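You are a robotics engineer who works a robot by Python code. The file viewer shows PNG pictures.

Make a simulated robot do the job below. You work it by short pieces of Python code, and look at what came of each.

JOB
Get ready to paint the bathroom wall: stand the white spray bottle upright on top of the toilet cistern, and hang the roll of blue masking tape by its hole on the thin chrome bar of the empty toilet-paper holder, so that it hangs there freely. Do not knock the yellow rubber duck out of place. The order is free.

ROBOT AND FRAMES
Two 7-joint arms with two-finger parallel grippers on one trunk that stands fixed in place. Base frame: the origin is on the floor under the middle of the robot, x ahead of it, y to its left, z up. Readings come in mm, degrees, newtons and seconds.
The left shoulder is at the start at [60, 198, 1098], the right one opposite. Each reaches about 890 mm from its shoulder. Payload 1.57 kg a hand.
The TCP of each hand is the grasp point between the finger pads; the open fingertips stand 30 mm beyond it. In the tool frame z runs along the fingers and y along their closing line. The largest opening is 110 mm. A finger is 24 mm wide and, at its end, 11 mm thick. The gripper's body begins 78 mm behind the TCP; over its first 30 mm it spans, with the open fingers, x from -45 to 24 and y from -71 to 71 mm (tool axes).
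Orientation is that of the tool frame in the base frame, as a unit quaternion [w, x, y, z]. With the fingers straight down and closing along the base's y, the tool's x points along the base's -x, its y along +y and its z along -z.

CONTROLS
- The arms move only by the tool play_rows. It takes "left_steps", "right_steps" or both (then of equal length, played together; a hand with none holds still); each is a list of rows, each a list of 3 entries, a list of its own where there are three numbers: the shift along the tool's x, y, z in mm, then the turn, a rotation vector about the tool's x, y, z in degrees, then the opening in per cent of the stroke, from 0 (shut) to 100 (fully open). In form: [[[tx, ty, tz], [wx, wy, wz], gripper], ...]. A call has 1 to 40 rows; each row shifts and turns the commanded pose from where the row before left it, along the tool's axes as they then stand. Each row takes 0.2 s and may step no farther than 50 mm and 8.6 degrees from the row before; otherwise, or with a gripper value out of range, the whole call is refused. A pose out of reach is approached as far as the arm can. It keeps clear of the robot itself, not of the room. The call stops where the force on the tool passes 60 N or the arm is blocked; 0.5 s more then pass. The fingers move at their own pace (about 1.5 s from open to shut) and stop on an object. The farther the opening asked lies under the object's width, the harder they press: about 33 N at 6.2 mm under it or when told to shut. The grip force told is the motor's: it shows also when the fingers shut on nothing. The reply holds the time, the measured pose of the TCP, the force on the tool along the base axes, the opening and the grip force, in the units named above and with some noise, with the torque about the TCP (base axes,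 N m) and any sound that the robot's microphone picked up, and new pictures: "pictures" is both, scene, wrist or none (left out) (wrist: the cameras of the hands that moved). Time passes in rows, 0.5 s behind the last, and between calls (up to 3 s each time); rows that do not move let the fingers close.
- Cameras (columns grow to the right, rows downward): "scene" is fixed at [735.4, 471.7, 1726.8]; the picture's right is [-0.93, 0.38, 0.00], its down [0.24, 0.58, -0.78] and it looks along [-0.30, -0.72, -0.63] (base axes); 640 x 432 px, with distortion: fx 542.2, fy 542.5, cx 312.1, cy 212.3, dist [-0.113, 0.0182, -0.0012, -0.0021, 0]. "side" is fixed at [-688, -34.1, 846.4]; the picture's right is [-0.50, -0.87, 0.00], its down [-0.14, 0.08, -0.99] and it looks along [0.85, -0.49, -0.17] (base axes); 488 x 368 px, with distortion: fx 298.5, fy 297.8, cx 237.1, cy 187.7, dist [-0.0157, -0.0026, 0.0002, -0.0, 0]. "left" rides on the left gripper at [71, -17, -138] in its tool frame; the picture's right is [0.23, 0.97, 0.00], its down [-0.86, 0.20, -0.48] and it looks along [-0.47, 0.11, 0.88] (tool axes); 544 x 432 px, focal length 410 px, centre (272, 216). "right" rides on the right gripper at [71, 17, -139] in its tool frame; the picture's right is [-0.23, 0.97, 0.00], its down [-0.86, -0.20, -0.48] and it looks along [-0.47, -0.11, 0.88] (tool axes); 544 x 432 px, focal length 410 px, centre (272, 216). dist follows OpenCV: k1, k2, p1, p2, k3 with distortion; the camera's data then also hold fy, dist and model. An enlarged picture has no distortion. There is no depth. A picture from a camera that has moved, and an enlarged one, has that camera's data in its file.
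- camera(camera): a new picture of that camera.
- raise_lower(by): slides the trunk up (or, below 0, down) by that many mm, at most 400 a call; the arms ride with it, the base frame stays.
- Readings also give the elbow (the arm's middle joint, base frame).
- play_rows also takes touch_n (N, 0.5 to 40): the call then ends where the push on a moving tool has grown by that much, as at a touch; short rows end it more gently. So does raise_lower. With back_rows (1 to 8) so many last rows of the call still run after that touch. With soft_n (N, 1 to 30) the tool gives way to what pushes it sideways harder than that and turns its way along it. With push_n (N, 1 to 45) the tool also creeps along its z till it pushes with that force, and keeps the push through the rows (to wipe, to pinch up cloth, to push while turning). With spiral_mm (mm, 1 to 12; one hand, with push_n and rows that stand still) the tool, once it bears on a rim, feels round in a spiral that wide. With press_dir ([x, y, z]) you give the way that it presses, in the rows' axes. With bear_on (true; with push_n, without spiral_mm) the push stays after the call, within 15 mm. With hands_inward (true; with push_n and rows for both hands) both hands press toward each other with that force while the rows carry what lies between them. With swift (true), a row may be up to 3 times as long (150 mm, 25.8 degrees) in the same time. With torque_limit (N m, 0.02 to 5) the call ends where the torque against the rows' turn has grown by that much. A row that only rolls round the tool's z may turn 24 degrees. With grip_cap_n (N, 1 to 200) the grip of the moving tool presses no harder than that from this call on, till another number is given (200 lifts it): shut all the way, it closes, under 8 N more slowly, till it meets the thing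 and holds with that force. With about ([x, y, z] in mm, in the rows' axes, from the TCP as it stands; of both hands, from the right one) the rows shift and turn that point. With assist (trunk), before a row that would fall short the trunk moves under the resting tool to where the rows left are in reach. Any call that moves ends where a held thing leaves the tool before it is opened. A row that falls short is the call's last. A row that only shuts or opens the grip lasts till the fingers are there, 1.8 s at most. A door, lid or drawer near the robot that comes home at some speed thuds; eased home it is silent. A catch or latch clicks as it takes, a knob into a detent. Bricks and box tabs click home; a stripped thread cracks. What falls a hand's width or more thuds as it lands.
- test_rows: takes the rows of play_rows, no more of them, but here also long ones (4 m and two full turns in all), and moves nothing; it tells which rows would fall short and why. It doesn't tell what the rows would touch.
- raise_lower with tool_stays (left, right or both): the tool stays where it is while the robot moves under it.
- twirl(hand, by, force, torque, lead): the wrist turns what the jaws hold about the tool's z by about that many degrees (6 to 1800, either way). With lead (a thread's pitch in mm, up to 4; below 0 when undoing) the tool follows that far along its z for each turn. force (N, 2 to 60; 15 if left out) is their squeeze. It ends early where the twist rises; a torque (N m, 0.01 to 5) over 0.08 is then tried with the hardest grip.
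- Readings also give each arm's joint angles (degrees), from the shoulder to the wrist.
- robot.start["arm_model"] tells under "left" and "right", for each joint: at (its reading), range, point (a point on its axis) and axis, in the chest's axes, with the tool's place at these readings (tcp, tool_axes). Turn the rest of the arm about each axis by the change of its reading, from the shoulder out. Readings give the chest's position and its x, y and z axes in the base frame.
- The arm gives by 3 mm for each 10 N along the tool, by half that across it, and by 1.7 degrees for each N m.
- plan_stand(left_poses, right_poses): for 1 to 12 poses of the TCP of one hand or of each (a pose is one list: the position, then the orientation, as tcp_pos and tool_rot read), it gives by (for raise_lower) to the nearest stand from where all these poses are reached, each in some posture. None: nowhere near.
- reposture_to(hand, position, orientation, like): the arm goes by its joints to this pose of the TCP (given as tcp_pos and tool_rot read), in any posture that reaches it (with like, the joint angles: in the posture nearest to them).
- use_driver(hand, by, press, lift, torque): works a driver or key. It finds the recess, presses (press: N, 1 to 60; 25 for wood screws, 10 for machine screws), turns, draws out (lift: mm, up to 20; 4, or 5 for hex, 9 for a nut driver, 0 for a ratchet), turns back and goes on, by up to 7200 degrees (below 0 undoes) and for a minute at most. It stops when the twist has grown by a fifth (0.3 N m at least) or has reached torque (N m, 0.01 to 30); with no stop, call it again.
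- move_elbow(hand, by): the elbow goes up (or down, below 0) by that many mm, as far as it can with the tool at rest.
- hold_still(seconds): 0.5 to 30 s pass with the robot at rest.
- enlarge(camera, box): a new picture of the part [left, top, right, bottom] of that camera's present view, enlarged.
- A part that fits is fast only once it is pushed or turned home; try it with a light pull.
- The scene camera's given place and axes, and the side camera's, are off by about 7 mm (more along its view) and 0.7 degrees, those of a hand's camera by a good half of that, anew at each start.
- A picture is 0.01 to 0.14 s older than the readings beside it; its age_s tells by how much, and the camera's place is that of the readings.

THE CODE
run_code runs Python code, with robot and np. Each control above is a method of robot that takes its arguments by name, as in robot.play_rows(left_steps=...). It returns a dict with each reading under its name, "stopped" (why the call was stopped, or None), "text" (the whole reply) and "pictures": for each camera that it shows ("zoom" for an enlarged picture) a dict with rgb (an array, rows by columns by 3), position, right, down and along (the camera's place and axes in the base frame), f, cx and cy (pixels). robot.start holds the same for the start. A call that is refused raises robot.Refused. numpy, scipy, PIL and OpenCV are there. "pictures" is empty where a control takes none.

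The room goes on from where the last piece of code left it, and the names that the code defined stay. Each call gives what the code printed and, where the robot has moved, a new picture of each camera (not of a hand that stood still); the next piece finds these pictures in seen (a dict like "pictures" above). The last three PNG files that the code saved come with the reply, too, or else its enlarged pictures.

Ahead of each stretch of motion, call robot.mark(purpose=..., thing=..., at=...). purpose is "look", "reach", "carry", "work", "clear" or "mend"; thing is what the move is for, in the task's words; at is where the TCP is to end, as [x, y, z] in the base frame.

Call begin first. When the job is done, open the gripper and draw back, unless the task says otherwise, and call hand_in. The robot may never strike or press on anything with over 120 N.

Request:
begin()

```text
The code runs in /workdir/runs/start0.
clock: 0.0
left_tcp_pos: [389.5, -25.1, 1126.8]
left_tool_rot: [0.0, 0.0, 1.0, 0.0]
left_wrist_force: [0.4, 0.2, -0.3]
left_moment: [0.01, 0.01, 0.0]
left_gripper_width: 109.9
left_grip_force: 0.0
left_joint angles: [-59.4, 18.3, -20.4, 96.7, -9.3, 79.1, 42.1]
left_elbow: [132.6, 198.2, 1397.9]
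right_tcp_pos: [152.9, -477.1, 1137.1]
right_tool_rot: [0.0, 0.0, 1.0, 0.0]
right_wrist_force: [0.0, 0.3, -0.5]
right_moment: [-0.01, -0.01, 0.01]
right_gripper_width: 110.7
right_grip_force: 0.0
right_joint angles: [72.2, -33.5, 6.1, 114.9, -4.6, 80.0, -66.5]
right_elbow: [21.7, -168.1, 1405.2]
trunk travel left (down, up): [-546.0, 44.0]
chest position: [0.5, 0.5, 1097.7]
chest axes: [[1.0, 0.0, -0.0005], [0.0, 1.0, 0.0008], [0.0005, -0.0008, 1.0]]
at 0 s; pictures: scene, right, left, side
```

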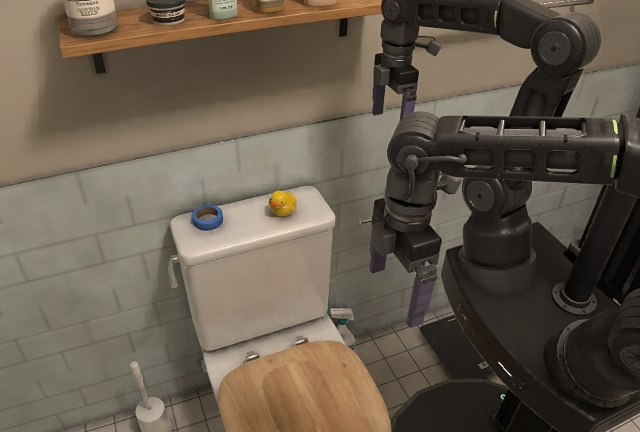

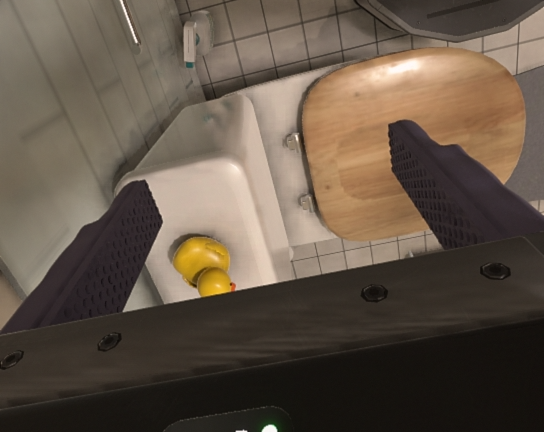

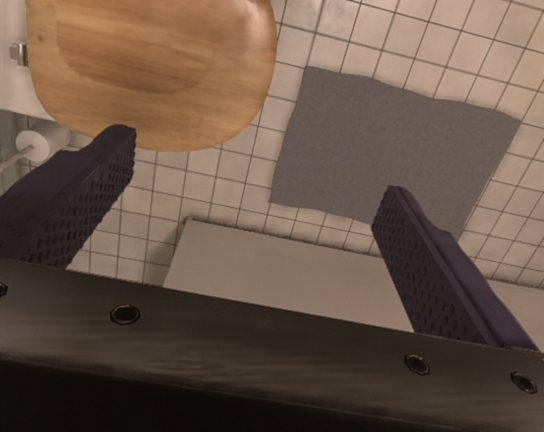

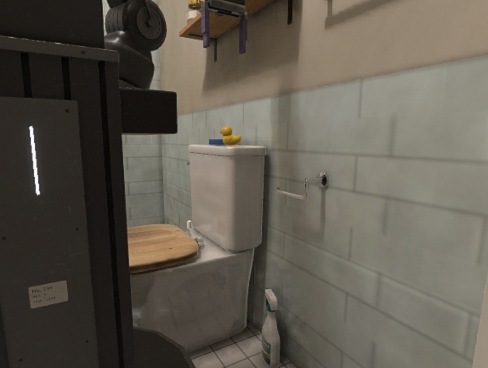

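```python
import json
print(robot.start.keys())
print(robot.start["arm_model"])
for k,v in robot.start["pictures"].items():
    print(k,{kk:(vv if kk!='rgb' else vv.shape) for kk,vv in v.items()})
z1=robot.enlarge(camera="side",box=[260,160,340,220])
z2=robot.enlarge(camera="side",box=[220,280,330,368])
z3=robot.enlarge(camera="side",box=[180,110,280,185])
print(z1["text"])
print({kk:(vv if kk!='rgb' else vv.shape) for kk,vv in z1["pictures"]["zoom"].items()})
```

```text
dict_keys(['stopped', 'text', 'clock', 'left_tcp_pos', 'left_tool_rot', 'left_wrist_force', 'left_moment', 'left_gripper_width', 'left_grip_force', 'left_joint angles', 'left_elbow', 'right_tcp_pos', 'right_tool_rot', 'right_wrist_force', 'right_moment', 'right_gripper_width', 'right_grip_force', 'right_joint angles', 'right_elbow', 'trunk travel left (down, up)', 'chest position', 'chest axes', 'pictures', 'arm_model'])
{'left': {'at': [-59.42, 18.32, -20.39, 96.69, -9.28, 79.08, 42.08], 'range': [[-129.0, 129.0], [-84.0, 118.0], [-147.0, 147.0], [2.0, 147.0], [-164.0, 164.0], [-81.0, 81.0], [-172.0, 172.0]], 'point': [[59.5, 144.2, -150.4], [59.4, 199.3, 0.1], [74.1, 205.9, 91.1], [135.7, 197.9, 300.7], [222.7, 127.2, 315.5], [388.8, -22.8, 272.7], [388.8, -22.8, 202.7]], 'axis': [[-0.0005, 0.3436, 0.9391], [0.861, 0.4778, -0.1744], [-0.1594, -0.0721, -0.9846], [0.6388, 0.7529, -0.1585], [-0.729, 0.6581, 0.188], [0.6701, 0.7423, -0.0001], [-0.001, 0.001, 1.0]], 'slides': [False, False, False, False, False, False, False], 'tcp': [389.0, -23.0, 29.7], 'tool_axes': [[-1.0, -0.0002, -0.001], [-0.0002, 1.0, -0.001], [0.001, -0.001, -1.0]]}, 'right': {'at': [72.15, -33.51, 6.08, 114.95, -4.56, 79.98, -66.46], 'range': [[-129.0, 129.0], [-84.0, 118.0], [-147.0, 147.0], [2.0, 147.0], [-164.0, 164.0], [-81.0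, 81.0], [-172.0, 172.0]], 'point': [[59.5, -142.7, -150.2], [59.4, -197.6, 0.4], [43.7, -178.3, 89.4], [19.9, -165.8, 306.4], [61.9, -269.5, 323.2], [151.5, -475.1, 283.8], [151.6, -475.2, 213.8]], 'axis': [[0.0005, 0.3422, -0.9396], [0.9518, 0.288, 0.1054], [-0.1697, 0.2085, 0.9632], [0.9194, 0.3854, 0.0786], [0.3933, -0.903, -0.1732], [0.9168, 0.3993, 0.0002], [0.0006, -0.0007, -1.0]], 'slides': [False, False, False, False, False, False, False], 'tcp': [151.7, -475.3, 40.8], 'tool_axes': [[-1.0, 0.0001, -0.0006], [0.0001, 1.0, -0.0007], [0.0006, -0.0007, -1.0]]}}
scene {'position': array([ 735.4,  471.7, 1726.8]), 'right': array([-0.9254,  0.379 ,  0.    ]), 'down': array([ 0.2371,  0.579 , -0.7801]), 'along': array([-0.2956, -0.7219, -0.6257]), 'f': 542.2, 'cx': 312.1, 'cy': 212.3, 'fy': 542.5, 'dist': array([-0.113 ,  0.0182, -0.0012, -0.0021,  0.    ]), 'model': 'radial', 'age_s': 0.104, 'rgb': (432, 640, 3)}
right {'position': array([  81.2, -460.5, 1275.3]), 'right': array([0.2273, 0.9738, 0.0016]), 'down': array([ 0.8553, -0.2003,  0.4777]), 'along': array([ 0.4655, -0.1073, -0.8785]), 'f': 409.5, 'cx': 272.0, 'cy': 216.0, 'age_s': 0.101, 'rgb': (432, 544, 3)}
left {'position': array([ 317.3,  -41.2, 1264.6]), 'right': array([-0.2271,  0.9739,  0.0015]), 'down': array([0.8553, 0.1987, 0.4785]), 'along': array([ 0.4657,  0.11  , -0.8781]), 'f': 409.5, 'cx': 272.0, 'cy': 216.0, 'age_s': 0.084, 'rgb': (432, 544, 3)}
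side {'position': array([-688. ,  -34.1,  846.4]), 'right': array([-0.5003, -0.8658,  0.    ]), 'down': array([-0.1435,  0.0829, -0.9862]), 'along': array([ 0.8539, -0.4934, -0.1657]), 'f': 298.5, 'cx': 237.1, 'cy': 187.7, 'fy': 297.8, 'dist': array([-0.0157, -0.0026,  0.0002, -0.    ,  0.    ]), 'model': 'radial', 'age_s': 0.081, 'rgb': (368, 488, 3)}
6.08 times; it has an f, cx and cy of its own
{'position': array([-688. ,  -34.1,  846.4]), 'right': array([-0.5003, -0.8658,  0.    ]), 'down': array([-0.1435,  0.0829, -0.9862]), 'along': array([ 0.8539, -0.4934, -0.1657]), 'f': 1816.1, 'cx': -139.2, 'cy': 172.1, 'age_s': 0.081, 'rgb': (372, 488, 3)}
at 0 s; pictures: 002_zoom.png, 003_zoom.png, 004_zoom.png
```

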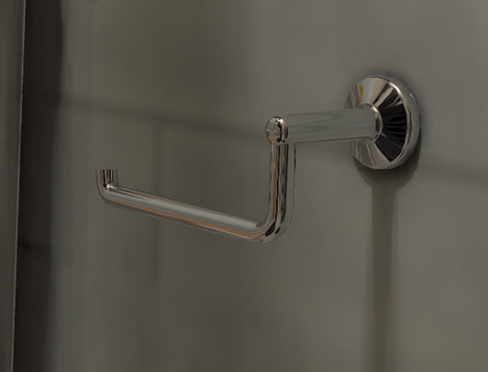

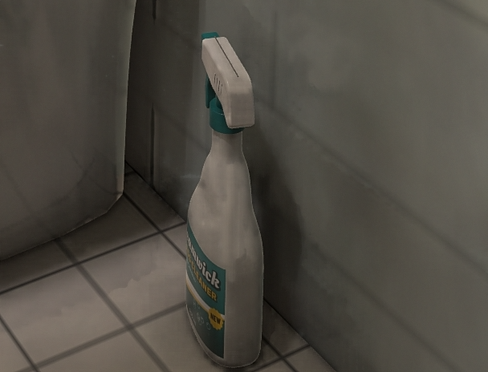

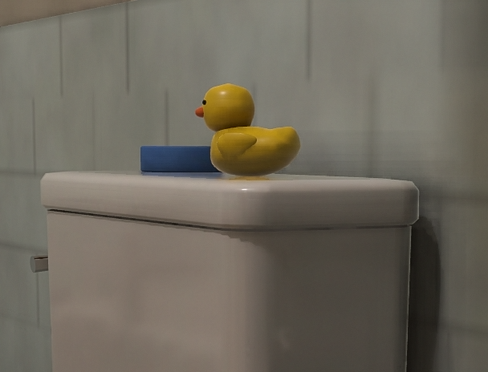

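```python
Z={}
Z['side_holder']=z1['pictures']['zoom'];Z['side_bottle']=z2['pictures']['zoom'];Z['side_top']=z3['pictures']['zoom']
Z['scene_top']=robot.enlarge(camera="scene",box=[160,165,345,290])['pictures']['zoom']
Z['scene_bottle']=robot.enlarge(camera="scene",box=[290,290,400,364])['pictures']['zoom']
Z['right_bh']=robot.enlarge(camera="right",box=[100,0,236,108])['pictures']['zoom']
```

```text
at 0 s; pictures: 005_zoom.png, 006_zoom.png, 007_zoom.png
```

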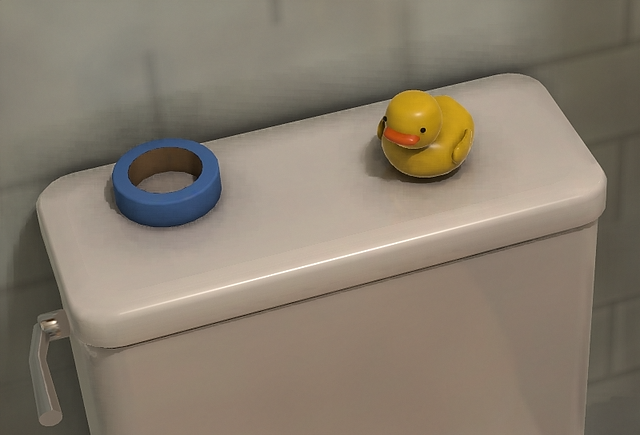

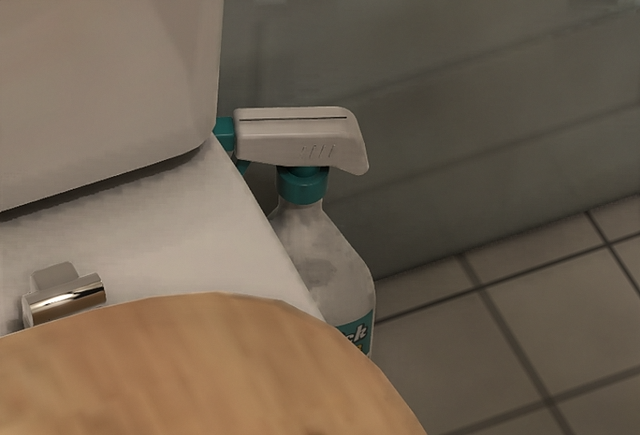

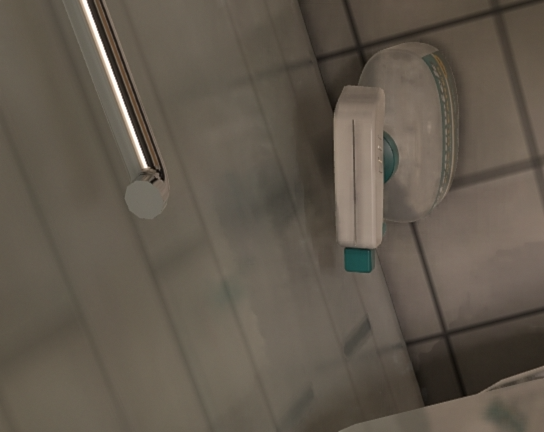

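```python
Z['scene_tape']=robot.enlarge(camera="scene",box=[160,180,266,252])['pictures']['zoom']
Z['scene_holder']=robot.enlarge(camera="scene",box=[320,185,426,257])['pictures']['zoom']
Z['side_shelf']=robot.enlarge(camera="side",box=[160,0,340,135])['pictures']['zoom']
```

```text
at 0 s; pictures: 008_zoom.png, 009_zoom.png, 010_zoom.png
```

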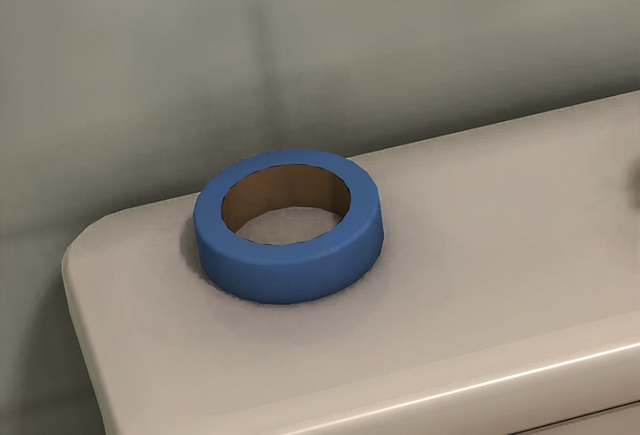

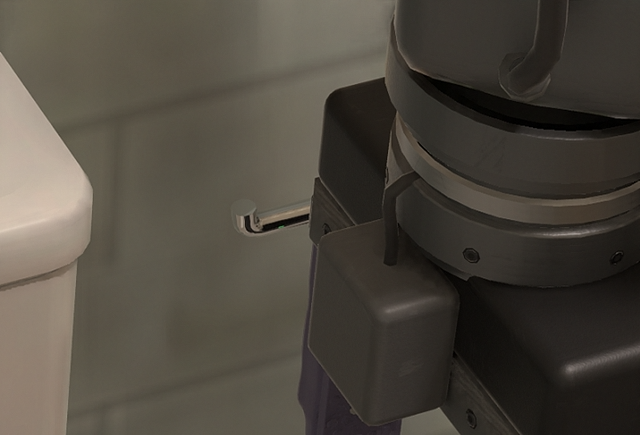

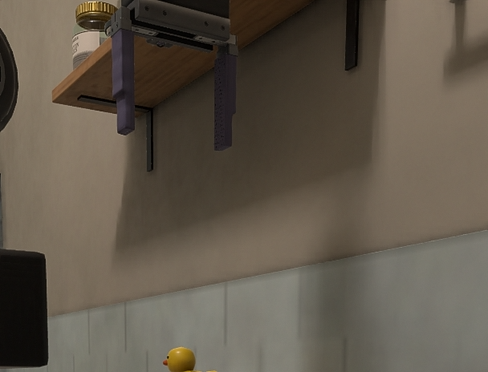

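```python
import cv2
from scipy.spatial.transform import Rotation as Rot
from PIL import Image
P0=robot.start['pictures']
def ray(c,u,v):
    if 'dist' in c and c['dist'] is not None:
        K=np.array([[c['f'],0,c['cx']],[0,c.get('fy',c['f']),c['cy']],[0,0,1.]])
        x,y=cv2.undistortPoints(np.array([[[u,v]]],float),K,np.array(c['dist'],float))[0,0]
    else:
        x=(u-c['cx'])/c['f'];y=(v-c['cy'])/c['f']
    d=x*np.array(c['right'])+y*np.array(c['down'])+np.array(c['along'])
    return np.array(c['position'],float),d/np.linalg.norm(d)
def proj(c,p):
    d=np.array(p,float)-c['position']
    x=d@c['right']/(d@c['along']);y=d@c['down']/(d@c['along'])
    if 'dist' in c and c['dist'] is not None:
        k1,k2,p1,p2,k3=c['dist'];r2=x*x+y*y;k=1+k1*r2+k2*r2*r2
        x,y=x*k+2*p1*x*y+p2*(r2+2*x*x),y*k+p1*(r2+2*y*y)+2*p2*x*y
    return np.array([c['cx']+c['f']*x,c['cy']+c.get('fy',c['f'])*y])
def tri(*obs):
    A=np.zeros((3,3));b=np.zeros(3);rs=[ray(*o) for o in obs]
    for o,d in rs:
        M=np.eye(3)-np.outer(d,d);A+=M;b+=M@o
    p=np.linalg.solve(A,b)
    return p.round(1),[round(float(np.linalg.norm(np.cross(p-o,d))),1) for o,d in rs]
def onpl(c,u,v,ax,val):
    o,d=ray(c,u,v);return (o+d*(val-o[ax])/d[ax]).round(1)
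print('bar tip',tri((Z['side_holder'],106,170),(Z['scene_holder'],243,207),(Z['right_bh'],146,198)))
print('bar tip s/s',tri((Z['side_holder'],106,170),(Z['scene_holder'],243,207)))
print('bar tip s/r',tri((Z['side_holder'],106,170),(Z['right_bh'],146,198)))
print('duck beak',tri((Z['side_top'],198,112),(Z['scene_top'],400,139),(P0['right'],234,288)))
print('duck head',tri((Z['side_top'],229,107),(Z['scene_top'],414,118),(P0['right'],214,283)))
print('bottle line front',tri((Z['side_bottle'],215,38),(Z['scene_bottle'],239,119),(Z['right_bh'],355,235)))
print('bottle line back',tri((Z['side_bottle'],239,77),(Z['scene_bottle'],347,118),(Z['right_bh'],353,120)))
print('tape',tri((Z['side_top'],180,146),(Z['scene_tape'],286,204)))
print('floor/wall',onpl(Z['side_bottle'],335,372,2,0),onpl(Z['side_bottle'],130,166,2,0),onpl(Z['scene_bottle'],376,281,2,0),onpl(Z['scene_bottle'],638,193,2,0),onpl(Z['right_bh'],297,0,2,0),onpl(Z['right_bh'],423,405,2,0))
print('shelf corner',tri((Z['side_shelf'],53,102),(P0['scene'],63,57)))
```

```text
bar tip (array([ 110. , -654.5,  676.8]), [2.6, 4.9, 5.1])
bar tip s/s (array([ 114.2, -655. ,  677. ]), [2.2, 2.2])
bar tip s/r (array([ 105.7, -652. ,  680.5]), [1.6, 1.6])
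duck beak (array([ 398.8, -585.3,  863.6]), [4.2, 6.4, 8.1])
duck head (array([ 381.6, -605. ,  866.9]), [4.8, 5.4, 6.7])
bottle line front (array([ 180.4, -679. ,  261.8]), [4.7, 9.6, 12.5])
bottle line back (array([ 119.2, -659.7,  258.6]), [4.2, 7.6, 9.7])
tape (array([ 572.2, -653.2,  838.4]), [1.1, 1.1])
floor/wall [  46.7 -715.     0. ] [ 394.6 -718.4    0. ] [  64.6 -716.4    0. ] [-140.1 -715.7    0. ] [  36.2 -724.5    0. ] [ 319.3 -723.4    0. ]
shelf corner (array([ 806.2, -570.7, 1341.3]), [0.9, 0.9])
at 0 s; pictures: none, as the robot has not moved
```

```python
Z['scene_rf']=robot.enlarge(camera="scene",box=[345,60,451,132])['pictures']['zoom']
Z['scene_lf']=robot.enlarge(camera="scene",box=[335,235,475,330])['pictures']['zoom']
Z['side_rf']=robot.enlarge(camera="side",box=[185,0,265,60])['pictures']['zoom']
```

```text
at 0 s; pictures: 011_zoom.png, 012_zoom.png, 013_zoom.png
```

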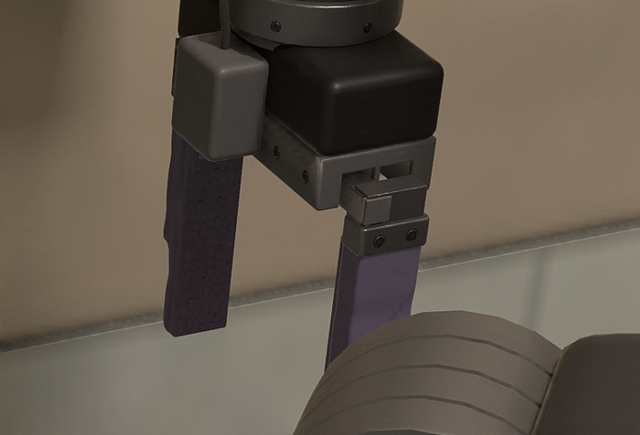

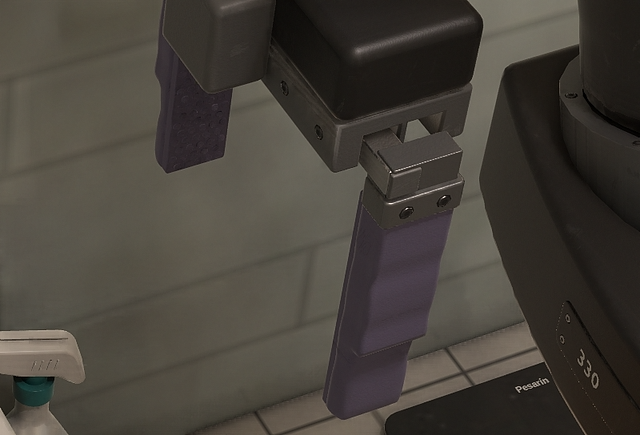

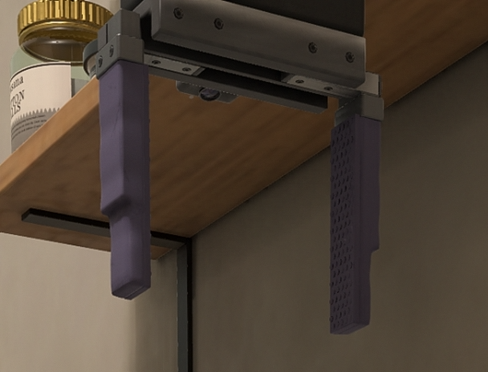

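```python
Z['right_duck']=robot.enlarge(camera="right",box=[110,130,330,305])['pictures']['zoom']
Z['scene_hinge']=robot.enlarge(camera="scene",box=[220,305,340,386])['pictures']['zoom']
Z['side_hinge']=robot.enlarge(camera="side",box=[150,200,250,275])['pictures']['zoom']
```

```text
at 0 s; pictures: 014_zoom.png, 015_zoom.png, 016_zoom.png
```

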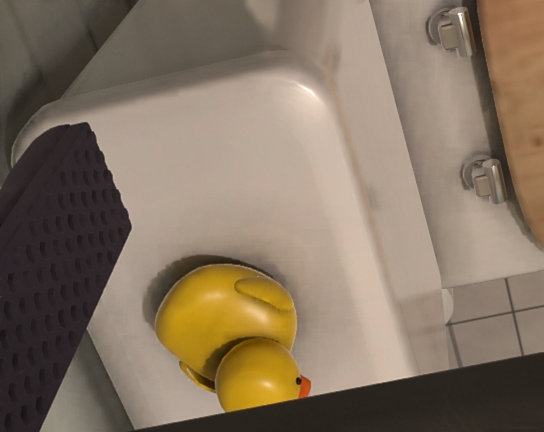

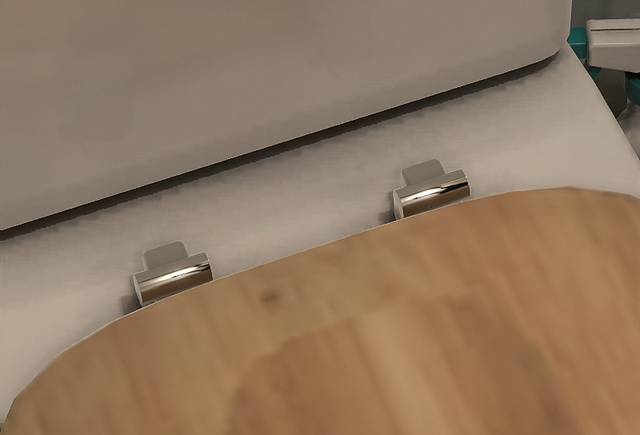

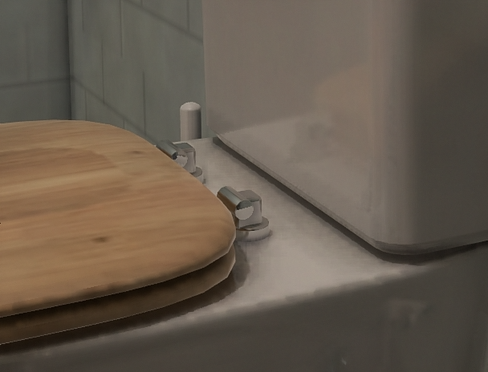

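```python
from scipy.optimize import least_squares
def qR(q): return Rot.from_quat([q[1],q[2],q[3],q[0]]).as_matrix()
def Rq(R):
    q=Rot.from_matrix(R).as_quat();return [float(q[3]),float(q[0]),float(q[1]),float(q[2])]
for k in Z: Z[k]['cam']=k.split('_')[0]
for k in P0: P0[k]['cam']=k
CAL={k:np.zeros(6) for k in ['scene','side','right','left']}
def cc(c,cal=None):
    cal=cal or CAL
    e=cal[c['cam']]
    M=np.array([c['right'],c['down'],c['along']]).T
    M2=M@Rot.from_rotvec(np.radians(e[3:])).as_matrix()
    d=dict(c);d['position']=np.array(c['position'])+M@e[:3];d['right'],d['down'],d['along']=M2.T
    return d
known=[([152.9,-532.4,1107.1],Z['scene_rf'],200,331,1.2),
([389.5,-80.05,1096.8],Z['scene_lf'],195.5,163.5,1.2),
([389.5,40.9,1096.8],Z['scene_lf'],369,409.5,1.2),
([152.9,-416.3,1107.1],Z['side_rf'],130.5,290.5,1.2),
([152.9,-537.9,1107.1],Z['side_rf'],350,327.5,1.2),
([152.9,-532.4,1107.1],P0['right'],154.5,200.5,1.2),
([152.9,-421.8,1107.1],P0['right'],389.5,145.5,1.2)]
for p,c,u,v,s in known: print(proj(c,p).round(1),u,v)
pts={
'tip':[(Z['side_holder'],106,170,1),(Z['scene_holder'],243,207,1),(Z['right_bh'],146,198,1)],
'duckhead':[(Z['side_top'],229,107,1.5),(Z['scene_top'],414,118,1.5),(Z['right_duck'],258,380,1.5)],
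'duckeye':[(Z['side_top'],204,102,1),(Z['scene_top'],423,130,1),(Z['right_duck'],298,381,1)],
'blf':[(Z['side_bottle'],215,38,1.5),(Z['scene_bottle'],239,119,1.5),(Z['right_bh'],355,235,1.5)],
'blb':[(Z['side_bottle'],239,77,1.5),(Z['scene_bottle'],347,118,1.5),(Z['right_bh'],353,120,1.5)],
'hinge1':[(Z['side_hinge'],234,201,3),(Z['scene_hinge'],433,195,3),(Z['right_duck'],462,31,3)],
'hinge2':[(Z['side_hinge'],174,152,3),(Z['scene_hinge'],174,280,3),(Z['right_duck'],496,181,3)],
}
def BA(known,pts,extra=None):
    cams=list(CAL);names=list(pts)
    x0=np.concatenate([np.zeros(24)]+[tri(*[o[:3] for o in pts[n]])[0] for n in names])
    def rr(c,u,v,p,cal):
        c2=cc(c,cal);dist=(np.array(p)-c2['position'])@c2['along']
        return (proj(c2,p)-[u,v])*dist/c['f']
    def res(x):
        cal={k:x[6*i:6*i+6] for i,k in enumerate(cams)};r=[]
        for k in cams:
            s=1 if k in('scene','side') else 0.55
            r+=list(cal[k]/(s*np.array([4,4,7,.45,.45,.45])))
        for p,c,u,v,s in known: r+=list(rr(c,u,v,p,cal)/s)
        for i,n in enumerate(names):
            for c,u,v,s in pts[n]: r+=list(rr(c,u,v,x[24+3*i:27+3*i],cal)/s)
        if extra: r+=extra(cal)
        return np.array(r)
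    s=least_squares(res,x0)
    for i,k in enumerate(cams): CAL[k]=s.x[6*i:6*i+6];print(k,CAL[k].round(2))
    out={}
    for i,n in enumerate(names):
        p=s.x[24+3*i:27+3*i];out[n]=p;print(n,p.round(1),[np.linalg.norm(rr(c,u,v,p,CAL)).round(1) for c,u,v,_ in pts[n]])
    print('known',[np.linalg.norm(rr(c,u,v,p,CAL)).round(1) for p,c,u,v,_ in known])
    return out
X=BA(known,pts)
def T(*obs): return tri(*[(cc(c),u,v) for c,u,v in obs])
def O(c,u,v,ax,val): return onpl(cc(c),u,v,ax,val)
print('tape',T((Z['side_top'],180,146),(Z['scene_tape'],286,204)))
print('floor/wall',O(Z['side_bottle'],335,372,2,0),O(Z['side_bottle'],130,166,2,0),O(Z['scene_bottle'],376,281,2,0),O(Z['scene_bottle'],638,193,2,0),O(Z['right_bh'],297,0,2,0),O(Z['right_bh'],423,405,2,0))
print('shelf corner',T((Z['side_shelf'],53,102),(P0['scene'],63,57)))
```

```text
[200.7 322.8] 200 331
[198.2 142.5] 195.5 163.5
[368.5 379.3] 369 409.5
[129.7 291.8] 130.5 290.5
[348.1 327.8] 350 327.5
[154.9 206. ] 154.5 200.5
[396.3 154. ] 389.5 145.5
scene [-2.55 -5.57 14.97 -0.04  0.3  -0.48]
side [ 1.94 -0.91 -1.72 -0.1  -0.02 -0.34]
right [ 1.22  1.85 -2.99 -0.46 -0.05  0.12]
left [ 0.  0. -0.  0.  0.  0.]
tip [ 109.3 -655.   679.7] [np.float64(0.3), np.float64(0.5), np.float64(0.4)]
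duckhead [ 381.  -604.3  870.2] [np.float64(0.7), np.float64(0.6), np.float64(0.9)]
duckeye [ 382.3 -582.6  874.6] [np.float64(0.3), np.float64(0.3), np.float64(0.3)]
blf [ 177.6 -679.6  266.1] [np.float64(1.0), np.float64(1.9), np.float64(2.0)]
blb [ 116.8 -660.4  262.9] [np.float64(0.1), np.float64(1.0), np.float64(0.9)]
hinge1 [ 374.2 -470.7  437.4] [np.float64(1.0), np.float64(0.9), np.float64(1.3)]
hinge2 [ 524.4 -471.4  436.4] [np.float64(2.6), np.float64(1.6), np.float64(1.2)]
known [np.float64(0.1), np.float64(0.3), np.float64(0.9), np.float64(0.6), np.float64(0.1), np.float64(0.6), np.float64(1.3)]
tape (array([ 564.8, -650.9,  838.3]), [0.9, 0.9])
floor/wall [  42.4 -719.1    0. ] [ 388.7 -720.9    0. ] [  49.2 -721.7    0. ] [-156.  -722.4    0. ] [  45.9 -726.2    0. ] [ 330.2 -726.1    0. ]
shelf corner (array([ 799.9, -565.6, 1337. ]), [1.9, 1.9])
at 0 s; pictures: none, as the robot has not moved
```

```python
sh=Z['side_holder']
for n,(u,v) in dict(tiptop=(106,170),tipbend=(107,192),bar_far=(125,197),bar_near=(250,231),bend=(278,226),knob=(277,130),tipL=(96,170),tipR=(117,170)).items():
    print(n,O(sh,u,v,1,-655))
print('rose',O(sh,388,123,1,-720),O(sh,385,76,1,-720),O(sh,385,170,1,-720))
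print('bar in right cam',O(Z['right_bh'],93,0,2,668),O(Z['right_bh'],150,165,2,668))
print('bar in scene',O(Z['scene_holder'],308,212,2,668),O(Z['scene_holder'],262,223,2,668))
st=Z['scene_tape']
outer=[(193,218),(378,192),(290,149),(270,263),(215,175),(350,159),(215,250),(340,245),(370,220)]
inner=[(221,212),(351,197),(290,163),(275,245),(240,178),(325,169),(240,238),(320,235)]
def circ(P):
    P=np.array(P)[:,:2];A=np.c_[2*P,np.ones(len(P))];s=np.linalg.lstsq(A,(P**2).sum(1),rcond=None)[0]
    r=np.sqrt(s[2]+s[0]**2+s[1]**2);return s[:2].round(1),round(r,1),(np.linalg.norm(P-s[:2],axis=1)-r).round(1)
print(circ([O(st,u,v,2,838) for u,v in outer]),circ([O(st,u,v,2,838) for u,v in inner]))
print('tape side',O(Z['side_top'],141,147,0,580),O(Z['side_top'],141,171,0,580))
print('duck bottom',O(Z['side_top'],250,177,0,370))
for u,v in [(37,205),(60,178),(505,73),(535,80),(603,172),(590,195),(110,320),(75,305),(300,118),(350,255)]: print('cist',O(Z['scene_top'],u,v,2,812))
sb=Z['side_bottle']
print('neck',T((sb,226,128),(Z['scene_bottle'],302,190)))
print('bottle base',O(sb,235,369,2,0),O(sb,260,355,2,0),O(sb,205,355,2,0),O(sb,187,315,2,0))
print('nozzle',T((sb,209,34),(Z['right_bh'],358,270)))
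print('shelf',[O(P0['scene'],u,v,2,1337) for u,v in [(63,57),(200,35),(380,13)]])
print('bracket',T((Z['side_shelf'],351,70),(P0['scene'],343,37)),T((Z['side_shelf'],150,171),(P0['scene'],101,73)))
print('seat',[O(P0['right'],u,v,2,440) for u,v in [(305,100),(370,58),(450,47),(510,75),(525,120),(350,238)]])
```

```text
tiptop [ 109.2 -655.   679.5]
tipbend [ 107.7 -655.   667.2]
bar_far [  91.5 -655.   667. ]
bar_near [  -9.8 -655.   665.9]
bend [ -29.7 -655.   672. ]
knob [ -26.  -655.   719.6]
tipL [ 118.3 -655.   678.1]
tipR [  99.3 -655.   680.9]
rose [ -36.2 -720.   720.1] [ -32.4 -720.   743.5] [ -35.9 -720.   695.9]
bar in right cam [  49.2 -652.2  668. ] [ 100.6 -653.3  668. ]
bar in scene [  72.8 -652.   668. ] [  98.6 -652.8  668. ]
(array([ 564.7, -652.6]), np.float64(39.5), array([-0.1,  0.5, -0.4,  0.1, -0.2,  0.3,  0.6, -0.8, -0.1])) (array([ 564.5, -653.2]), np.float64(28.1), array([-0.6,  0.1,  0.2,  0.2,  0.3, -0.2,  0.3, -0.2]))
tape side [ 580.  -616.8  836.5] [ 580.  -616.6  814.1]
duck bottom [ 370.  -618.7  814.1]
cist [ 659.4 -679.2  812. ]
cist [ 636.9 -705.1  812. ]
cist [ 266.7 -707.7  812. ]
cist [ 247.2 -689.4  812. ]
cist [ 244.1 -558.1  812. ]
cist [ 264.8 -536.2  812. ]
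cist [ 635.4 -534.2  812. ]
cist [ 655.2 -558.6  812. ]
cist [ 442.9 -710.7  812. ]
cist [ 456.9 -537.8  812. ]
neck (array([ 140.6, -665.8,  199.3]), [0.0, 0.0])
bottle base [  89.1 -643.9    0. ] [  91.2 -673.5    0. ] [ 115.8 -630.2    0. ] [ 165.1 -644.5    0. ]
nozzle (array([ 195.4, -684.8,  260.4]), [0.3, 0.3])
shelf [array([ 799.4, -570.4, 1337. ]), array([ 542.3, -575.8, 1337. ]), array([ 150.9, -567.7, 1337. ])]
bracket (array([ 160.1, -727.9, 1226.8]), [0.3, 0.3]) (array([ 741.5, -730.7, 1226.6]), [1.1, 1.1])
seat [array([ 288.5, -438.1,  440. ]), array([ 238.7, -300.6,  440. ]), array([ 254. , -149.8,  440. ]), array([333.5, -36. , 440. ]), array([433.7,  -1.6, 440. ]), array([ 636.9, -395.3,  440. ])]
at 0 s; pictures: none, as the robot has not moved
```

```python
from scipy.spatial.transform import Slerp, RotationSpline
from scipy.interpolate import CubicSpline, PchipInterpolator
AM=robot.start['arm_model']['right']
def fk(q,chest):
    Rm=np.eye(3);t=np.zeros(3);pts=[]
    for i in range(7):
        p=np.array(AM['point'][i]);a=np.array(AM['axis'][i]);a=a/np.linalg.norm(a)
        pts.append(Rm@p+t+chest)
        Ri=Rot.from_rotvec(a*np.radians(q[i]-AM['at'][i])).as_matrix()
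        t=t+Rm@(p-Ri@p);Rm=Rm@Ri
    return Rm@np.array(AM['tcp'])+t+chest,Rm@np.array(AM['tool_axes']).T,np.array(pts)
lo,hi=np.array(AM['range']).T
def ik(p,Rt,q0,chest,w=0.02):
    def r(q):
        a,b,_=fk(q,chest)
        return np.r_[a-p,np.degrees(Rot.from_matrix(b@Rt.T).as_rotvec())*4,w*(q-q0)]
    s=least_squares(r,np.clip(q0,lo+.1,hi-.1),bounds=(lo,hi));return s.x,np.linalg.norm(s.fun[:6])
ez=np.array([0,0,1.])
def Rtool(az,th,camup=True):
    a=np.array([np.cos(np.radians(az)),np.sin(np.radians(az)),0]);c,s=np.cos(np.radians(th)),np.sin(np.radians(th))
    z=c*a-s*ez;x=(s*a+c*ez)*(1 if camup else -1)
    return np.array([x,np.cross(z,x),z]).T
def Rhang(th,phi):
    a=np.array([0,-np.cos(np.radians(phi)),-np.sin(np.radians(phi))]);u=np.array([-1.,0,0]);c,s=np.cos(np.radians(th)),np.sin(np.radians(th))
    z=c*a-s*u;x=s*a+c*u
    return np.array([x,np.cross(z,x),z]).T
def path(wps,vmax=40,wmax=7.5,ease=(3,3)):
    # wps: list of (p,R,grip); smooth path through them, eased at the ends
    P=np.array([w[0] for w in wps],float);Rs=Rot.from_matrix([w[1] for w in wps]);G=np.array([w[2] for w in wps],float)
    d=[max(np.linalg.norm(P[i+1]-P[i])/vmax,np.degrees((Rs[i].inv()*Rs[i+1]).magnitude())/wmax,1e-3) for i in range(len(P)-1)]
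    s=np.r_[0,np.cumsum(d)]
    fp=PchipInterpolator(s,P);fr=RotationSpline(s,Rs) if len(P)>2 else Slerp(s,Rs)
    rv=(Rs[0].inv()*Rs).as_rotvec();frv=PchipInterpolator(s,rv);fr=lambda u:Rs[0]*Rot.from_rotvec(frv(u))
    u=np.linspace(0,s[-1],600);pp=fp(u);rr=fr(u)
    c=np.r_[0,np.cumsum(np.maximum(np.linalg.norm(np.diff(pp,axis=0),axis=1)/vmax,np.degrees((rr[:-1].inv()*rr[1:]).magnitude())/wmax))]
    n=1
    while True:
        v=np.array([min(1,(i+.7)/(ease[0]+.01),(n-i-.3)/(ease[1]+.01)) for i in range(n)])
        if v.sum()>=c[-1]:break
        n+=1
    uu=np.interp(np.cumsum(v)/v.sum()*c[-1],c,u)
    return [(fp(k),fr(k).as_matrix(),float(np.interp(k,s,G))) for k in uu]
def rows(p0,R0,poses):
    out=[]
    for p,Rm,g in poses:
        out.append([[float(v) for v in R0.T@(p-p0)],[float(v) for v in np.degrees(Rot.from_matrix(R0.T@Rm).as_rotvec())],float(g)]);p0,R0=p,Rm
    return out
S=robot.start
def cur(): return np.array(S['right_tcp_pos'],float),qR(S['right_tool_rot'])
def sim(poses,q,chest,every=3):
    q=np.array(q,float)
    for i,(p,Rm,g) in enumerate(poses):
        q,e=ik(p,Rm,q,chest);pts=fk(q,chest)[2]
        if i%every==0 or i==len(poses)-1 or e>2: print(i,'tcp',p.round(),'q',q.round(),'e',round(e,1),'elb',pts[3].round(),'wr',pts[5].round(),'cam',(p+Rm@[71,17,-139]).round())
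    return q
chest=np.array(S['chest position'])
TH=30;AZ=-58
tape=np.array([564.6,-652.8,826]);a=np.array([np.cos(np.radians(AZ)),np.sin(np.radians(AZ)),0])
Rg=Rtool(AZ,TH);pg=tape-14*a;pg[2]=843
ppre=pg-60*a+[0,0,55]
p0,R0=cur()
ps=path([(p0,R0,100),(np.array([350,-500,1030]),Slerp([0,1],Rot.from_matrix([R0,Rg]))(.55).as_matrix(),100),(ppre,Rg,100)])
q=sim(ps,S['right_joint angles'],chest)
print(robot.test_rows(right_steps=rows(p0,R0,ps+[(pg,Rg,100)]))['text'])
print('platform',T((P0['side'],177,92),(P0['scene'],446,250)))
for phi in (0,15,30):
    Rh=Rhang(TH,phi)
    print(phi,robot.plan_stand(right_poses=[[140,-640,675]+Rq(Rh),[30,-640,650]+Rq(Rh)])['text'])
for th in (35,45,55):
    print(th,robot.plan_stand(right_poses=[[135,-664,243]+Rq(Rtool(-17.5,th,False))])['text'])
```

```text
0 tcp [ 157. -477. 1135.] q [ 72. -33.   7. 115.  -5.  79. -67.] e 0.0 elb [  21. -167. 1404.] wr [ 159. -474. 1378.] cam [  87. -460. 1275.]
3 tcp [ 207. -479. 1113.] q [ 69. -32.  18. 120. -13.  69. -66.] e 0.0 elb [  22. -170. 1405.] wr [ 223. -436. 1351.] cam [ 143. -458. 1255.]
6 tcp [ 268. -486. 1079.] q [ 69. -27.  31. 125. -26.  57. -63.] e 0.0 elb [  38. -190. 1407.] wr [ 286. -393. 1303.] cam [ 212. -458. 1223.]
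9 tcp [ 331. -497. 1042.] q [ 75. -17.  47. 128. -50.  48. -53.] e 0.0 elb [  68. -232. 1406.] wr [ 334. -359. 1242.] cam [ 279. -458. 1185.]
12 tcp [ 396. -514.  999.] q [ 75.   4.  56. 128. -88.  56. -39.] e 0.0 elb [  99. -332. 1375.] wr [ 367. -345. 1171.] cam [ 345. -466. 1139.]
15 tcp [ 464. -550.  948.] q [  68.   24.   47.  122. -119.   62.  -43.] e 0.0 elb [ 139. -409. 1310.] wr [ 393. -367. 1092.] cam [ 409. -493. 1084.]
18 tcp [ 520. -586.  903.] q [  65.   37.   39.  113. -140.   59.  -51.] e 0.0 elb [ 167. -443. 1254.] wr [ 412. -407. 1026.] cam [ 461. -524. 1034.]
19 tcp [ 525. -590.  898.] q [  65.   38.   38.  112. -142.   58.  -52.] e 0.0 elb [ 169. -445. 1249.] wr [ 414. -412. 1020.] cam [ 466. -527. 1029.]
every row is in reach
platform (array([  95.7, -275.3,  931.5]), [41.7, 41.7])
0 by: -100.0
15 by: 0.0
30 by: 0.0
35 by: -500.0
45 by: -400.0
55 by: -400.0
at 0 s; pictures: scene, side
```

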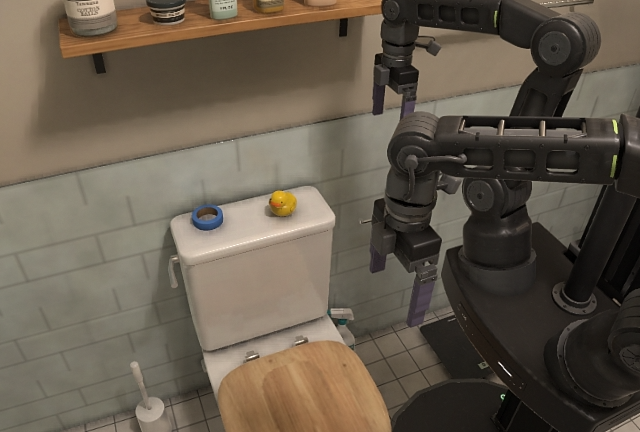

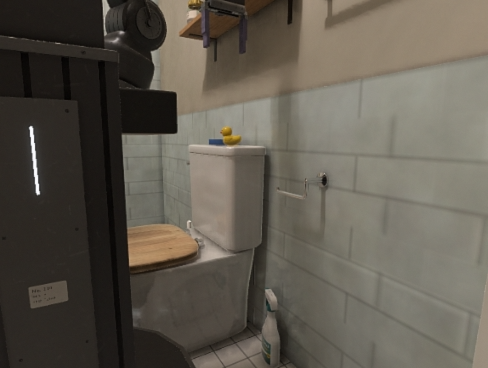

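```python
def mid(Ra,Rb,t): return Slerp([0,1],Rot.from_matrix([Ra,Rb]))(t).as_matrix()
off=Rg.T@(tape-pg);print('tape in tool',off)
Rh=Rhang(TH,20)
ph0=np.array([150,-654,672])-Rh@off
ph1=np.array([45,-654,667])-Rh@off
ph2=np.array([45,-654,645])-Rh@off
q1=sim([(pg,Rg,0)],q,chest)
ps2=path([(pg,Rg,0),(pg+[-8,20,45],Rg,0),(np.array([470,-480,900]),mid(Rg,Rh,.2),0),(np.array([250,-450,850]),mid(Rg,Rh,.7),0),(np.array([150,-530,730]),Rh,0),(ph0,Rh,0)])
print(len(ps2));q2=sim(ps2,q1,chest)
q3=sim([(ph1,Rh,0),(ph2,Rh,0),(ph2-90*Rh[:,2],Rh,0)],q2,chest,1)
allp=ps[1::2]+[(pg,Rg,100)]+ps2[1::2]+[(ph0,Rh,0),(ph1,Rh,0),(ph2,Rh,0),(ph2-90*Rh[:,2],Rh,0)]
print(robot.test_rows(right_steps=rows(p0,R0,allp))['text'])
ch2=chest-[0,0,400]
Rb=Rtool(-17.5,50,False);pb=np.array([135,-664,243.])
print('bottle');q4=sim(path([(ph2-90*Rh[:,2]-[0,0,400],Rh,100),(pb-90*Rb[:,2]+[0,20,0],Rb,60),(pb,Rb,60)]),q3,ch2)
for u,v in [(446,250),(443,280),(470,345),(520,405),(540,222)]: print('platform top',O(P0['scene'],u,v,2,960),O(P0['scene'],u,v,2,930))
```

```text
tape in tool [-7.72243186e+00 -2.08207753e-14  2.06243557e+01]
0 tcp [ 557. -641.  843.] q [  63.   50.   34.   95. -147.   53.  -55.] e 0.0 elb [ 194. -462. 1188.] wr [ 446. -462.  965.] cam [ 498. -578.  974.]
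23
0 tcp [ 556. -639.  852.] q [  63.   49.   35.   96. -146.   53.  -55.] e 0.0 elb [ 192. -460. 1196.] wr [ 445. -460.  973.] cam [ 497. -576.  983.]
3 tcp [ 529. -570.  895.] q [  64.   39.   39.  114. -142.   61.  -47.] e 0.0 elb [ 174. -445. 1245.] wr [ 415. -392. 1015.] cam [ 463. -509. 1025.]
6 tcp [ 464. -478.  900.] q [  68.   36.   46.  135. -146.   78.  -20.] e 0.0 elb [ 161. -444. 1256.] wr [ 343. -300. 1012.] cam [ 375. -423. 1017.]
9 tcp [ 364. -458.  886.] q [  22.   32.   -7.  147. -147.   81.   36.] e 25.2 elb [ 239. -352. 1299.] wr [ 265. -275.  972.] cam [ 250. -403.  978.]
10 tcp [ 331. -454.  878.] q [  -3.   49.  -32.  147. -142.   81.   65.] e 43.1 elb [ 313. -262. 1266.] wr [ 242. -266.  936.] cam [ 210. -398.  960.]
11 tcp [ 298. -452.  868.] q [ -22.   78.  -44.  147. -132.   75.  102.] e 53.2 elb [ 353. -123. 1168.] wr [ 203. -260.  899.] cam [ 172. -393.  941.]
12 tcp [ 267. -450.  857.] q [ -52.  118.  -40.  147. -120.   49.  144.] e 55.1 elb [ 238.   39. 1004.] wr [ 157. -260.  873.] cam [ 137. -388.  919.]
13 tcp [ 240. -451.  844.] q [ -42.  118.  -35.  147. -115.   63.  151.] e 49.4 elb [266.   8. 992.] wr [ 116. -263.  860.] cam [ 107. -385.  895.]
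14 tcp [ 216. -459.  824.] q [ -30.  118.  -36.  147. -118.   75.  160.] e 34.2 elb [294. -34. 976.] wr [  86. -271.  858.] cam [  82. -389.  865.]
15 tcp [ 194. -473.  800.] q [ -21.  118.  -38.  147. -122.   81.  168.] e 12.4 elb [309. -71. 963.] wr [  67. -281.  860.] cam [  60. -398.  829.]
16 tcp [ 173. -493.  772.] q [ -15.  118.  -40.  144. -124.   81.  172.] e 11.0 elb [316. -98. 955.] wr [  63. -290.  844.] cam [  41. -412.  792.]
17 tcp [ 157. -515.  744.] q [  -7.  118.  -43.  137. -126.   81.  172.] e 21.4 elb [ 321. -134.  943.] wr [  61. -307.  815.] cam [  25. -431.  758.]
18 tcp [ 146. -544.  719.] q [   2.  118.  -49.  131. -131.   81.  172.] e 26.4 elb [ 320. -173.  931.] wr [  58. -337.  797.] cam [  15. -459.  732.]
19 tcp [ 138. -578.  700.] q [  10.  118.  -55.  125. -136.   81.  171.] e 27.9 elb [ 313. -212.  919.] wr [  52. -373.  780.] cam [   7. -493.  713.]
20 tcp [ 134. -611.  687.] q [  18.  118.  -60.  118. -140.   81.  170.] e 25.5 elb [ 302. -245.  910.] wr [  45. -408.  766.] cam [   3. -525.  700.]
21 tcp [ 133. -632.  680.] q [  22.  118.  -63.  113. -142.   81.  170.] e 22.3 elb [ 293. -265.  904.] wr [  39. -430.  757.] cam [   2. -546.  693.]
22 tcp [ 133. -641.  677.] q [  24.  118.  -64.  112. -143.   81.  169.] e 20.6 elb [ 289. -272.  902.] wr [  37. -440.  754.] cam [   2. -555.  690.]
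0 tcp [  28. -641.  672.] q [  35.  118.  -66.  110. -145.   81.  169.] e 59.0 elb [ 258. -311.  889.] wr [ -22. -441.  755.] cam [-103. -555.  685.]
1 tcp [  28. -641.  650.] q [  38.  118.  -65.  106. -146.   81.  166.] e 57.3 elb [ 249. -320.  885.] wr [ -26. -443.  735.] cam [-103. -555.  663.]
2 tcp [ -17. -568.  676.] q [  28.  118.  -55.  121. -140.   81.  169.] e 92.7 elb [ 279. -280.  895.] wr [ -22. -368.  770.] cam [-148. -482.  690.]
right hand would fall short: row 16, 17, 18, 19, 20, 21, 22, 23, 24, 25, 26 (row 16: joint 4, 6 at its end (1 is at the shoulder); short by 40.0 mm and 8.0 degrees; another posture of the arm reaches the last pose; with assist the robot looks for a place from which the rows are in reach)
bottle
0 tcp [ -17. -568.  278.] q [  27.  118.  -55.  122. -141.   81.  171.] e 91.9 elb [ 279. -280.  495.] wr [ -22. -369.  374.] cam [-148. -482.  292.]
1 tcp [ -17. -568.  281.] q [  27.  118.  -56.  122. -143.   81.  172.] e 90.7 elb [ 279. -280.  495.] wr [ -23. -370.  377.] cam [-147. -482.  299.]
2 tcp [ -16. -568.  286.] q [  28.  118.  -56.  122. -145.   81.  172.] e 94.0 elb [ 278. -281.  495.] wr [ -24. -372.  377.] cam [-145. -483.  310.]
3 tcp [ -13. -570.  291.] q [  32.  105.  -59.  126. -164.   81.  172.] e 102.3 elb [ 292. -335.  545.] wr [ -12. -398.  414.] cam [-142. -485.  321.]
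4 tcp [ -10. -572.  296.] q [  32.  102.  -57.  127. -164.   81.  172.] e 108.2 elb [ 296. -341.  557.] wr [  -5. -391.  414.] cam [-138. -489.  331.]
5 tcp [  -5. -575.  300.] q [  32.   99.  -55.  128. -164.   81.  172.] e 119.2 elb [ 300. -347.  570.] wr [   4. -385.  414.] cam [-133. -495.  341.]
6 tcp [   2. -579.  304.] q [  32.   96.  -53.  130. -164.   81.  172.] e 133.7 elb [ 303. -353.  585.] wr [  13. -379.  415.] cam [-127. -502.  350.]
7 tcp [  11. -584.  307.] q [  32.   92.  -50.  131. -164.   81.  172.] e 150.6 elb [ 305. -360.  601.] wr [  24. -374.  415.] cam [-118. -511.  357.]
8 tcp [  23. -591.  309.] q [  32.   89.  -48.  131. -164.   81.  172.] e 169.0 elb [ 306. -368.  619.] wr [  37. -370.  416.] cam [-107. -523.  364.]
9 tcp [  41. -602.  311.] q [  33.   84.  -45.  132. -164.   81.  172.] e 188.0 elb [ 306. -376.  638.] wr [  53. -368.  416.] cam [ -90. -538.  370.]
10 tcp [  71. -621.  312.] q [  33.   80.  -43.  131. -164.   79.  172.] e 202.8 elb [ 306. -383.  663.] wr [  78. -376.  415.] cam [ -60. -562.  373.]
11 tcp [  99. -640.  295.] q [  32.   78.  -43.  125. -164.   72.  172.] e 198.6 elb [ 308. -381.  671.] wr [ 105. -400.  403.] cam [ -32. -580.  356.]
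12 tcp [ 118. -653.  267.] q [  33.   81.  -42.  118. -164.   68.  172.] e 193.0 elb [ 306. -382.  657.] wr [ 118. -419.  380.] cam [ -14. -593.  328.]
13 tcp [ 130. -661.  250.] q [  34.   82.  -42.  114. -164.   65.  172.] e 189.5 elb [ 303. -383.  647.] wr [ 126. -430.  364.] cam [  -2. -601.  311.]
14 tcp [ 135. -664.  243.] q [  34.   83.  -42.  112. -164.   64.  172.] e 188.1 elb [ 302. -383.  642.] wr [ 129. -435.  358.] cam [   3. -605.  304.]
platform top [ 154.  -199.4  960. ] [ 131.2 -225.2  930. ]
platform top [ 207.6 -127.5  960. ] [ 187.  -150.5  930. ]
platform top [249.5  26.4 960. ] [230.5   9.4 930. ]
platform top [242.9 159.5 960. ] [223.7 147.8 930. ]
platform top [ -99.  -196.9  960. ] [-131.7 -222.7  930. ]
at 0 s; pictures: scene, side
```

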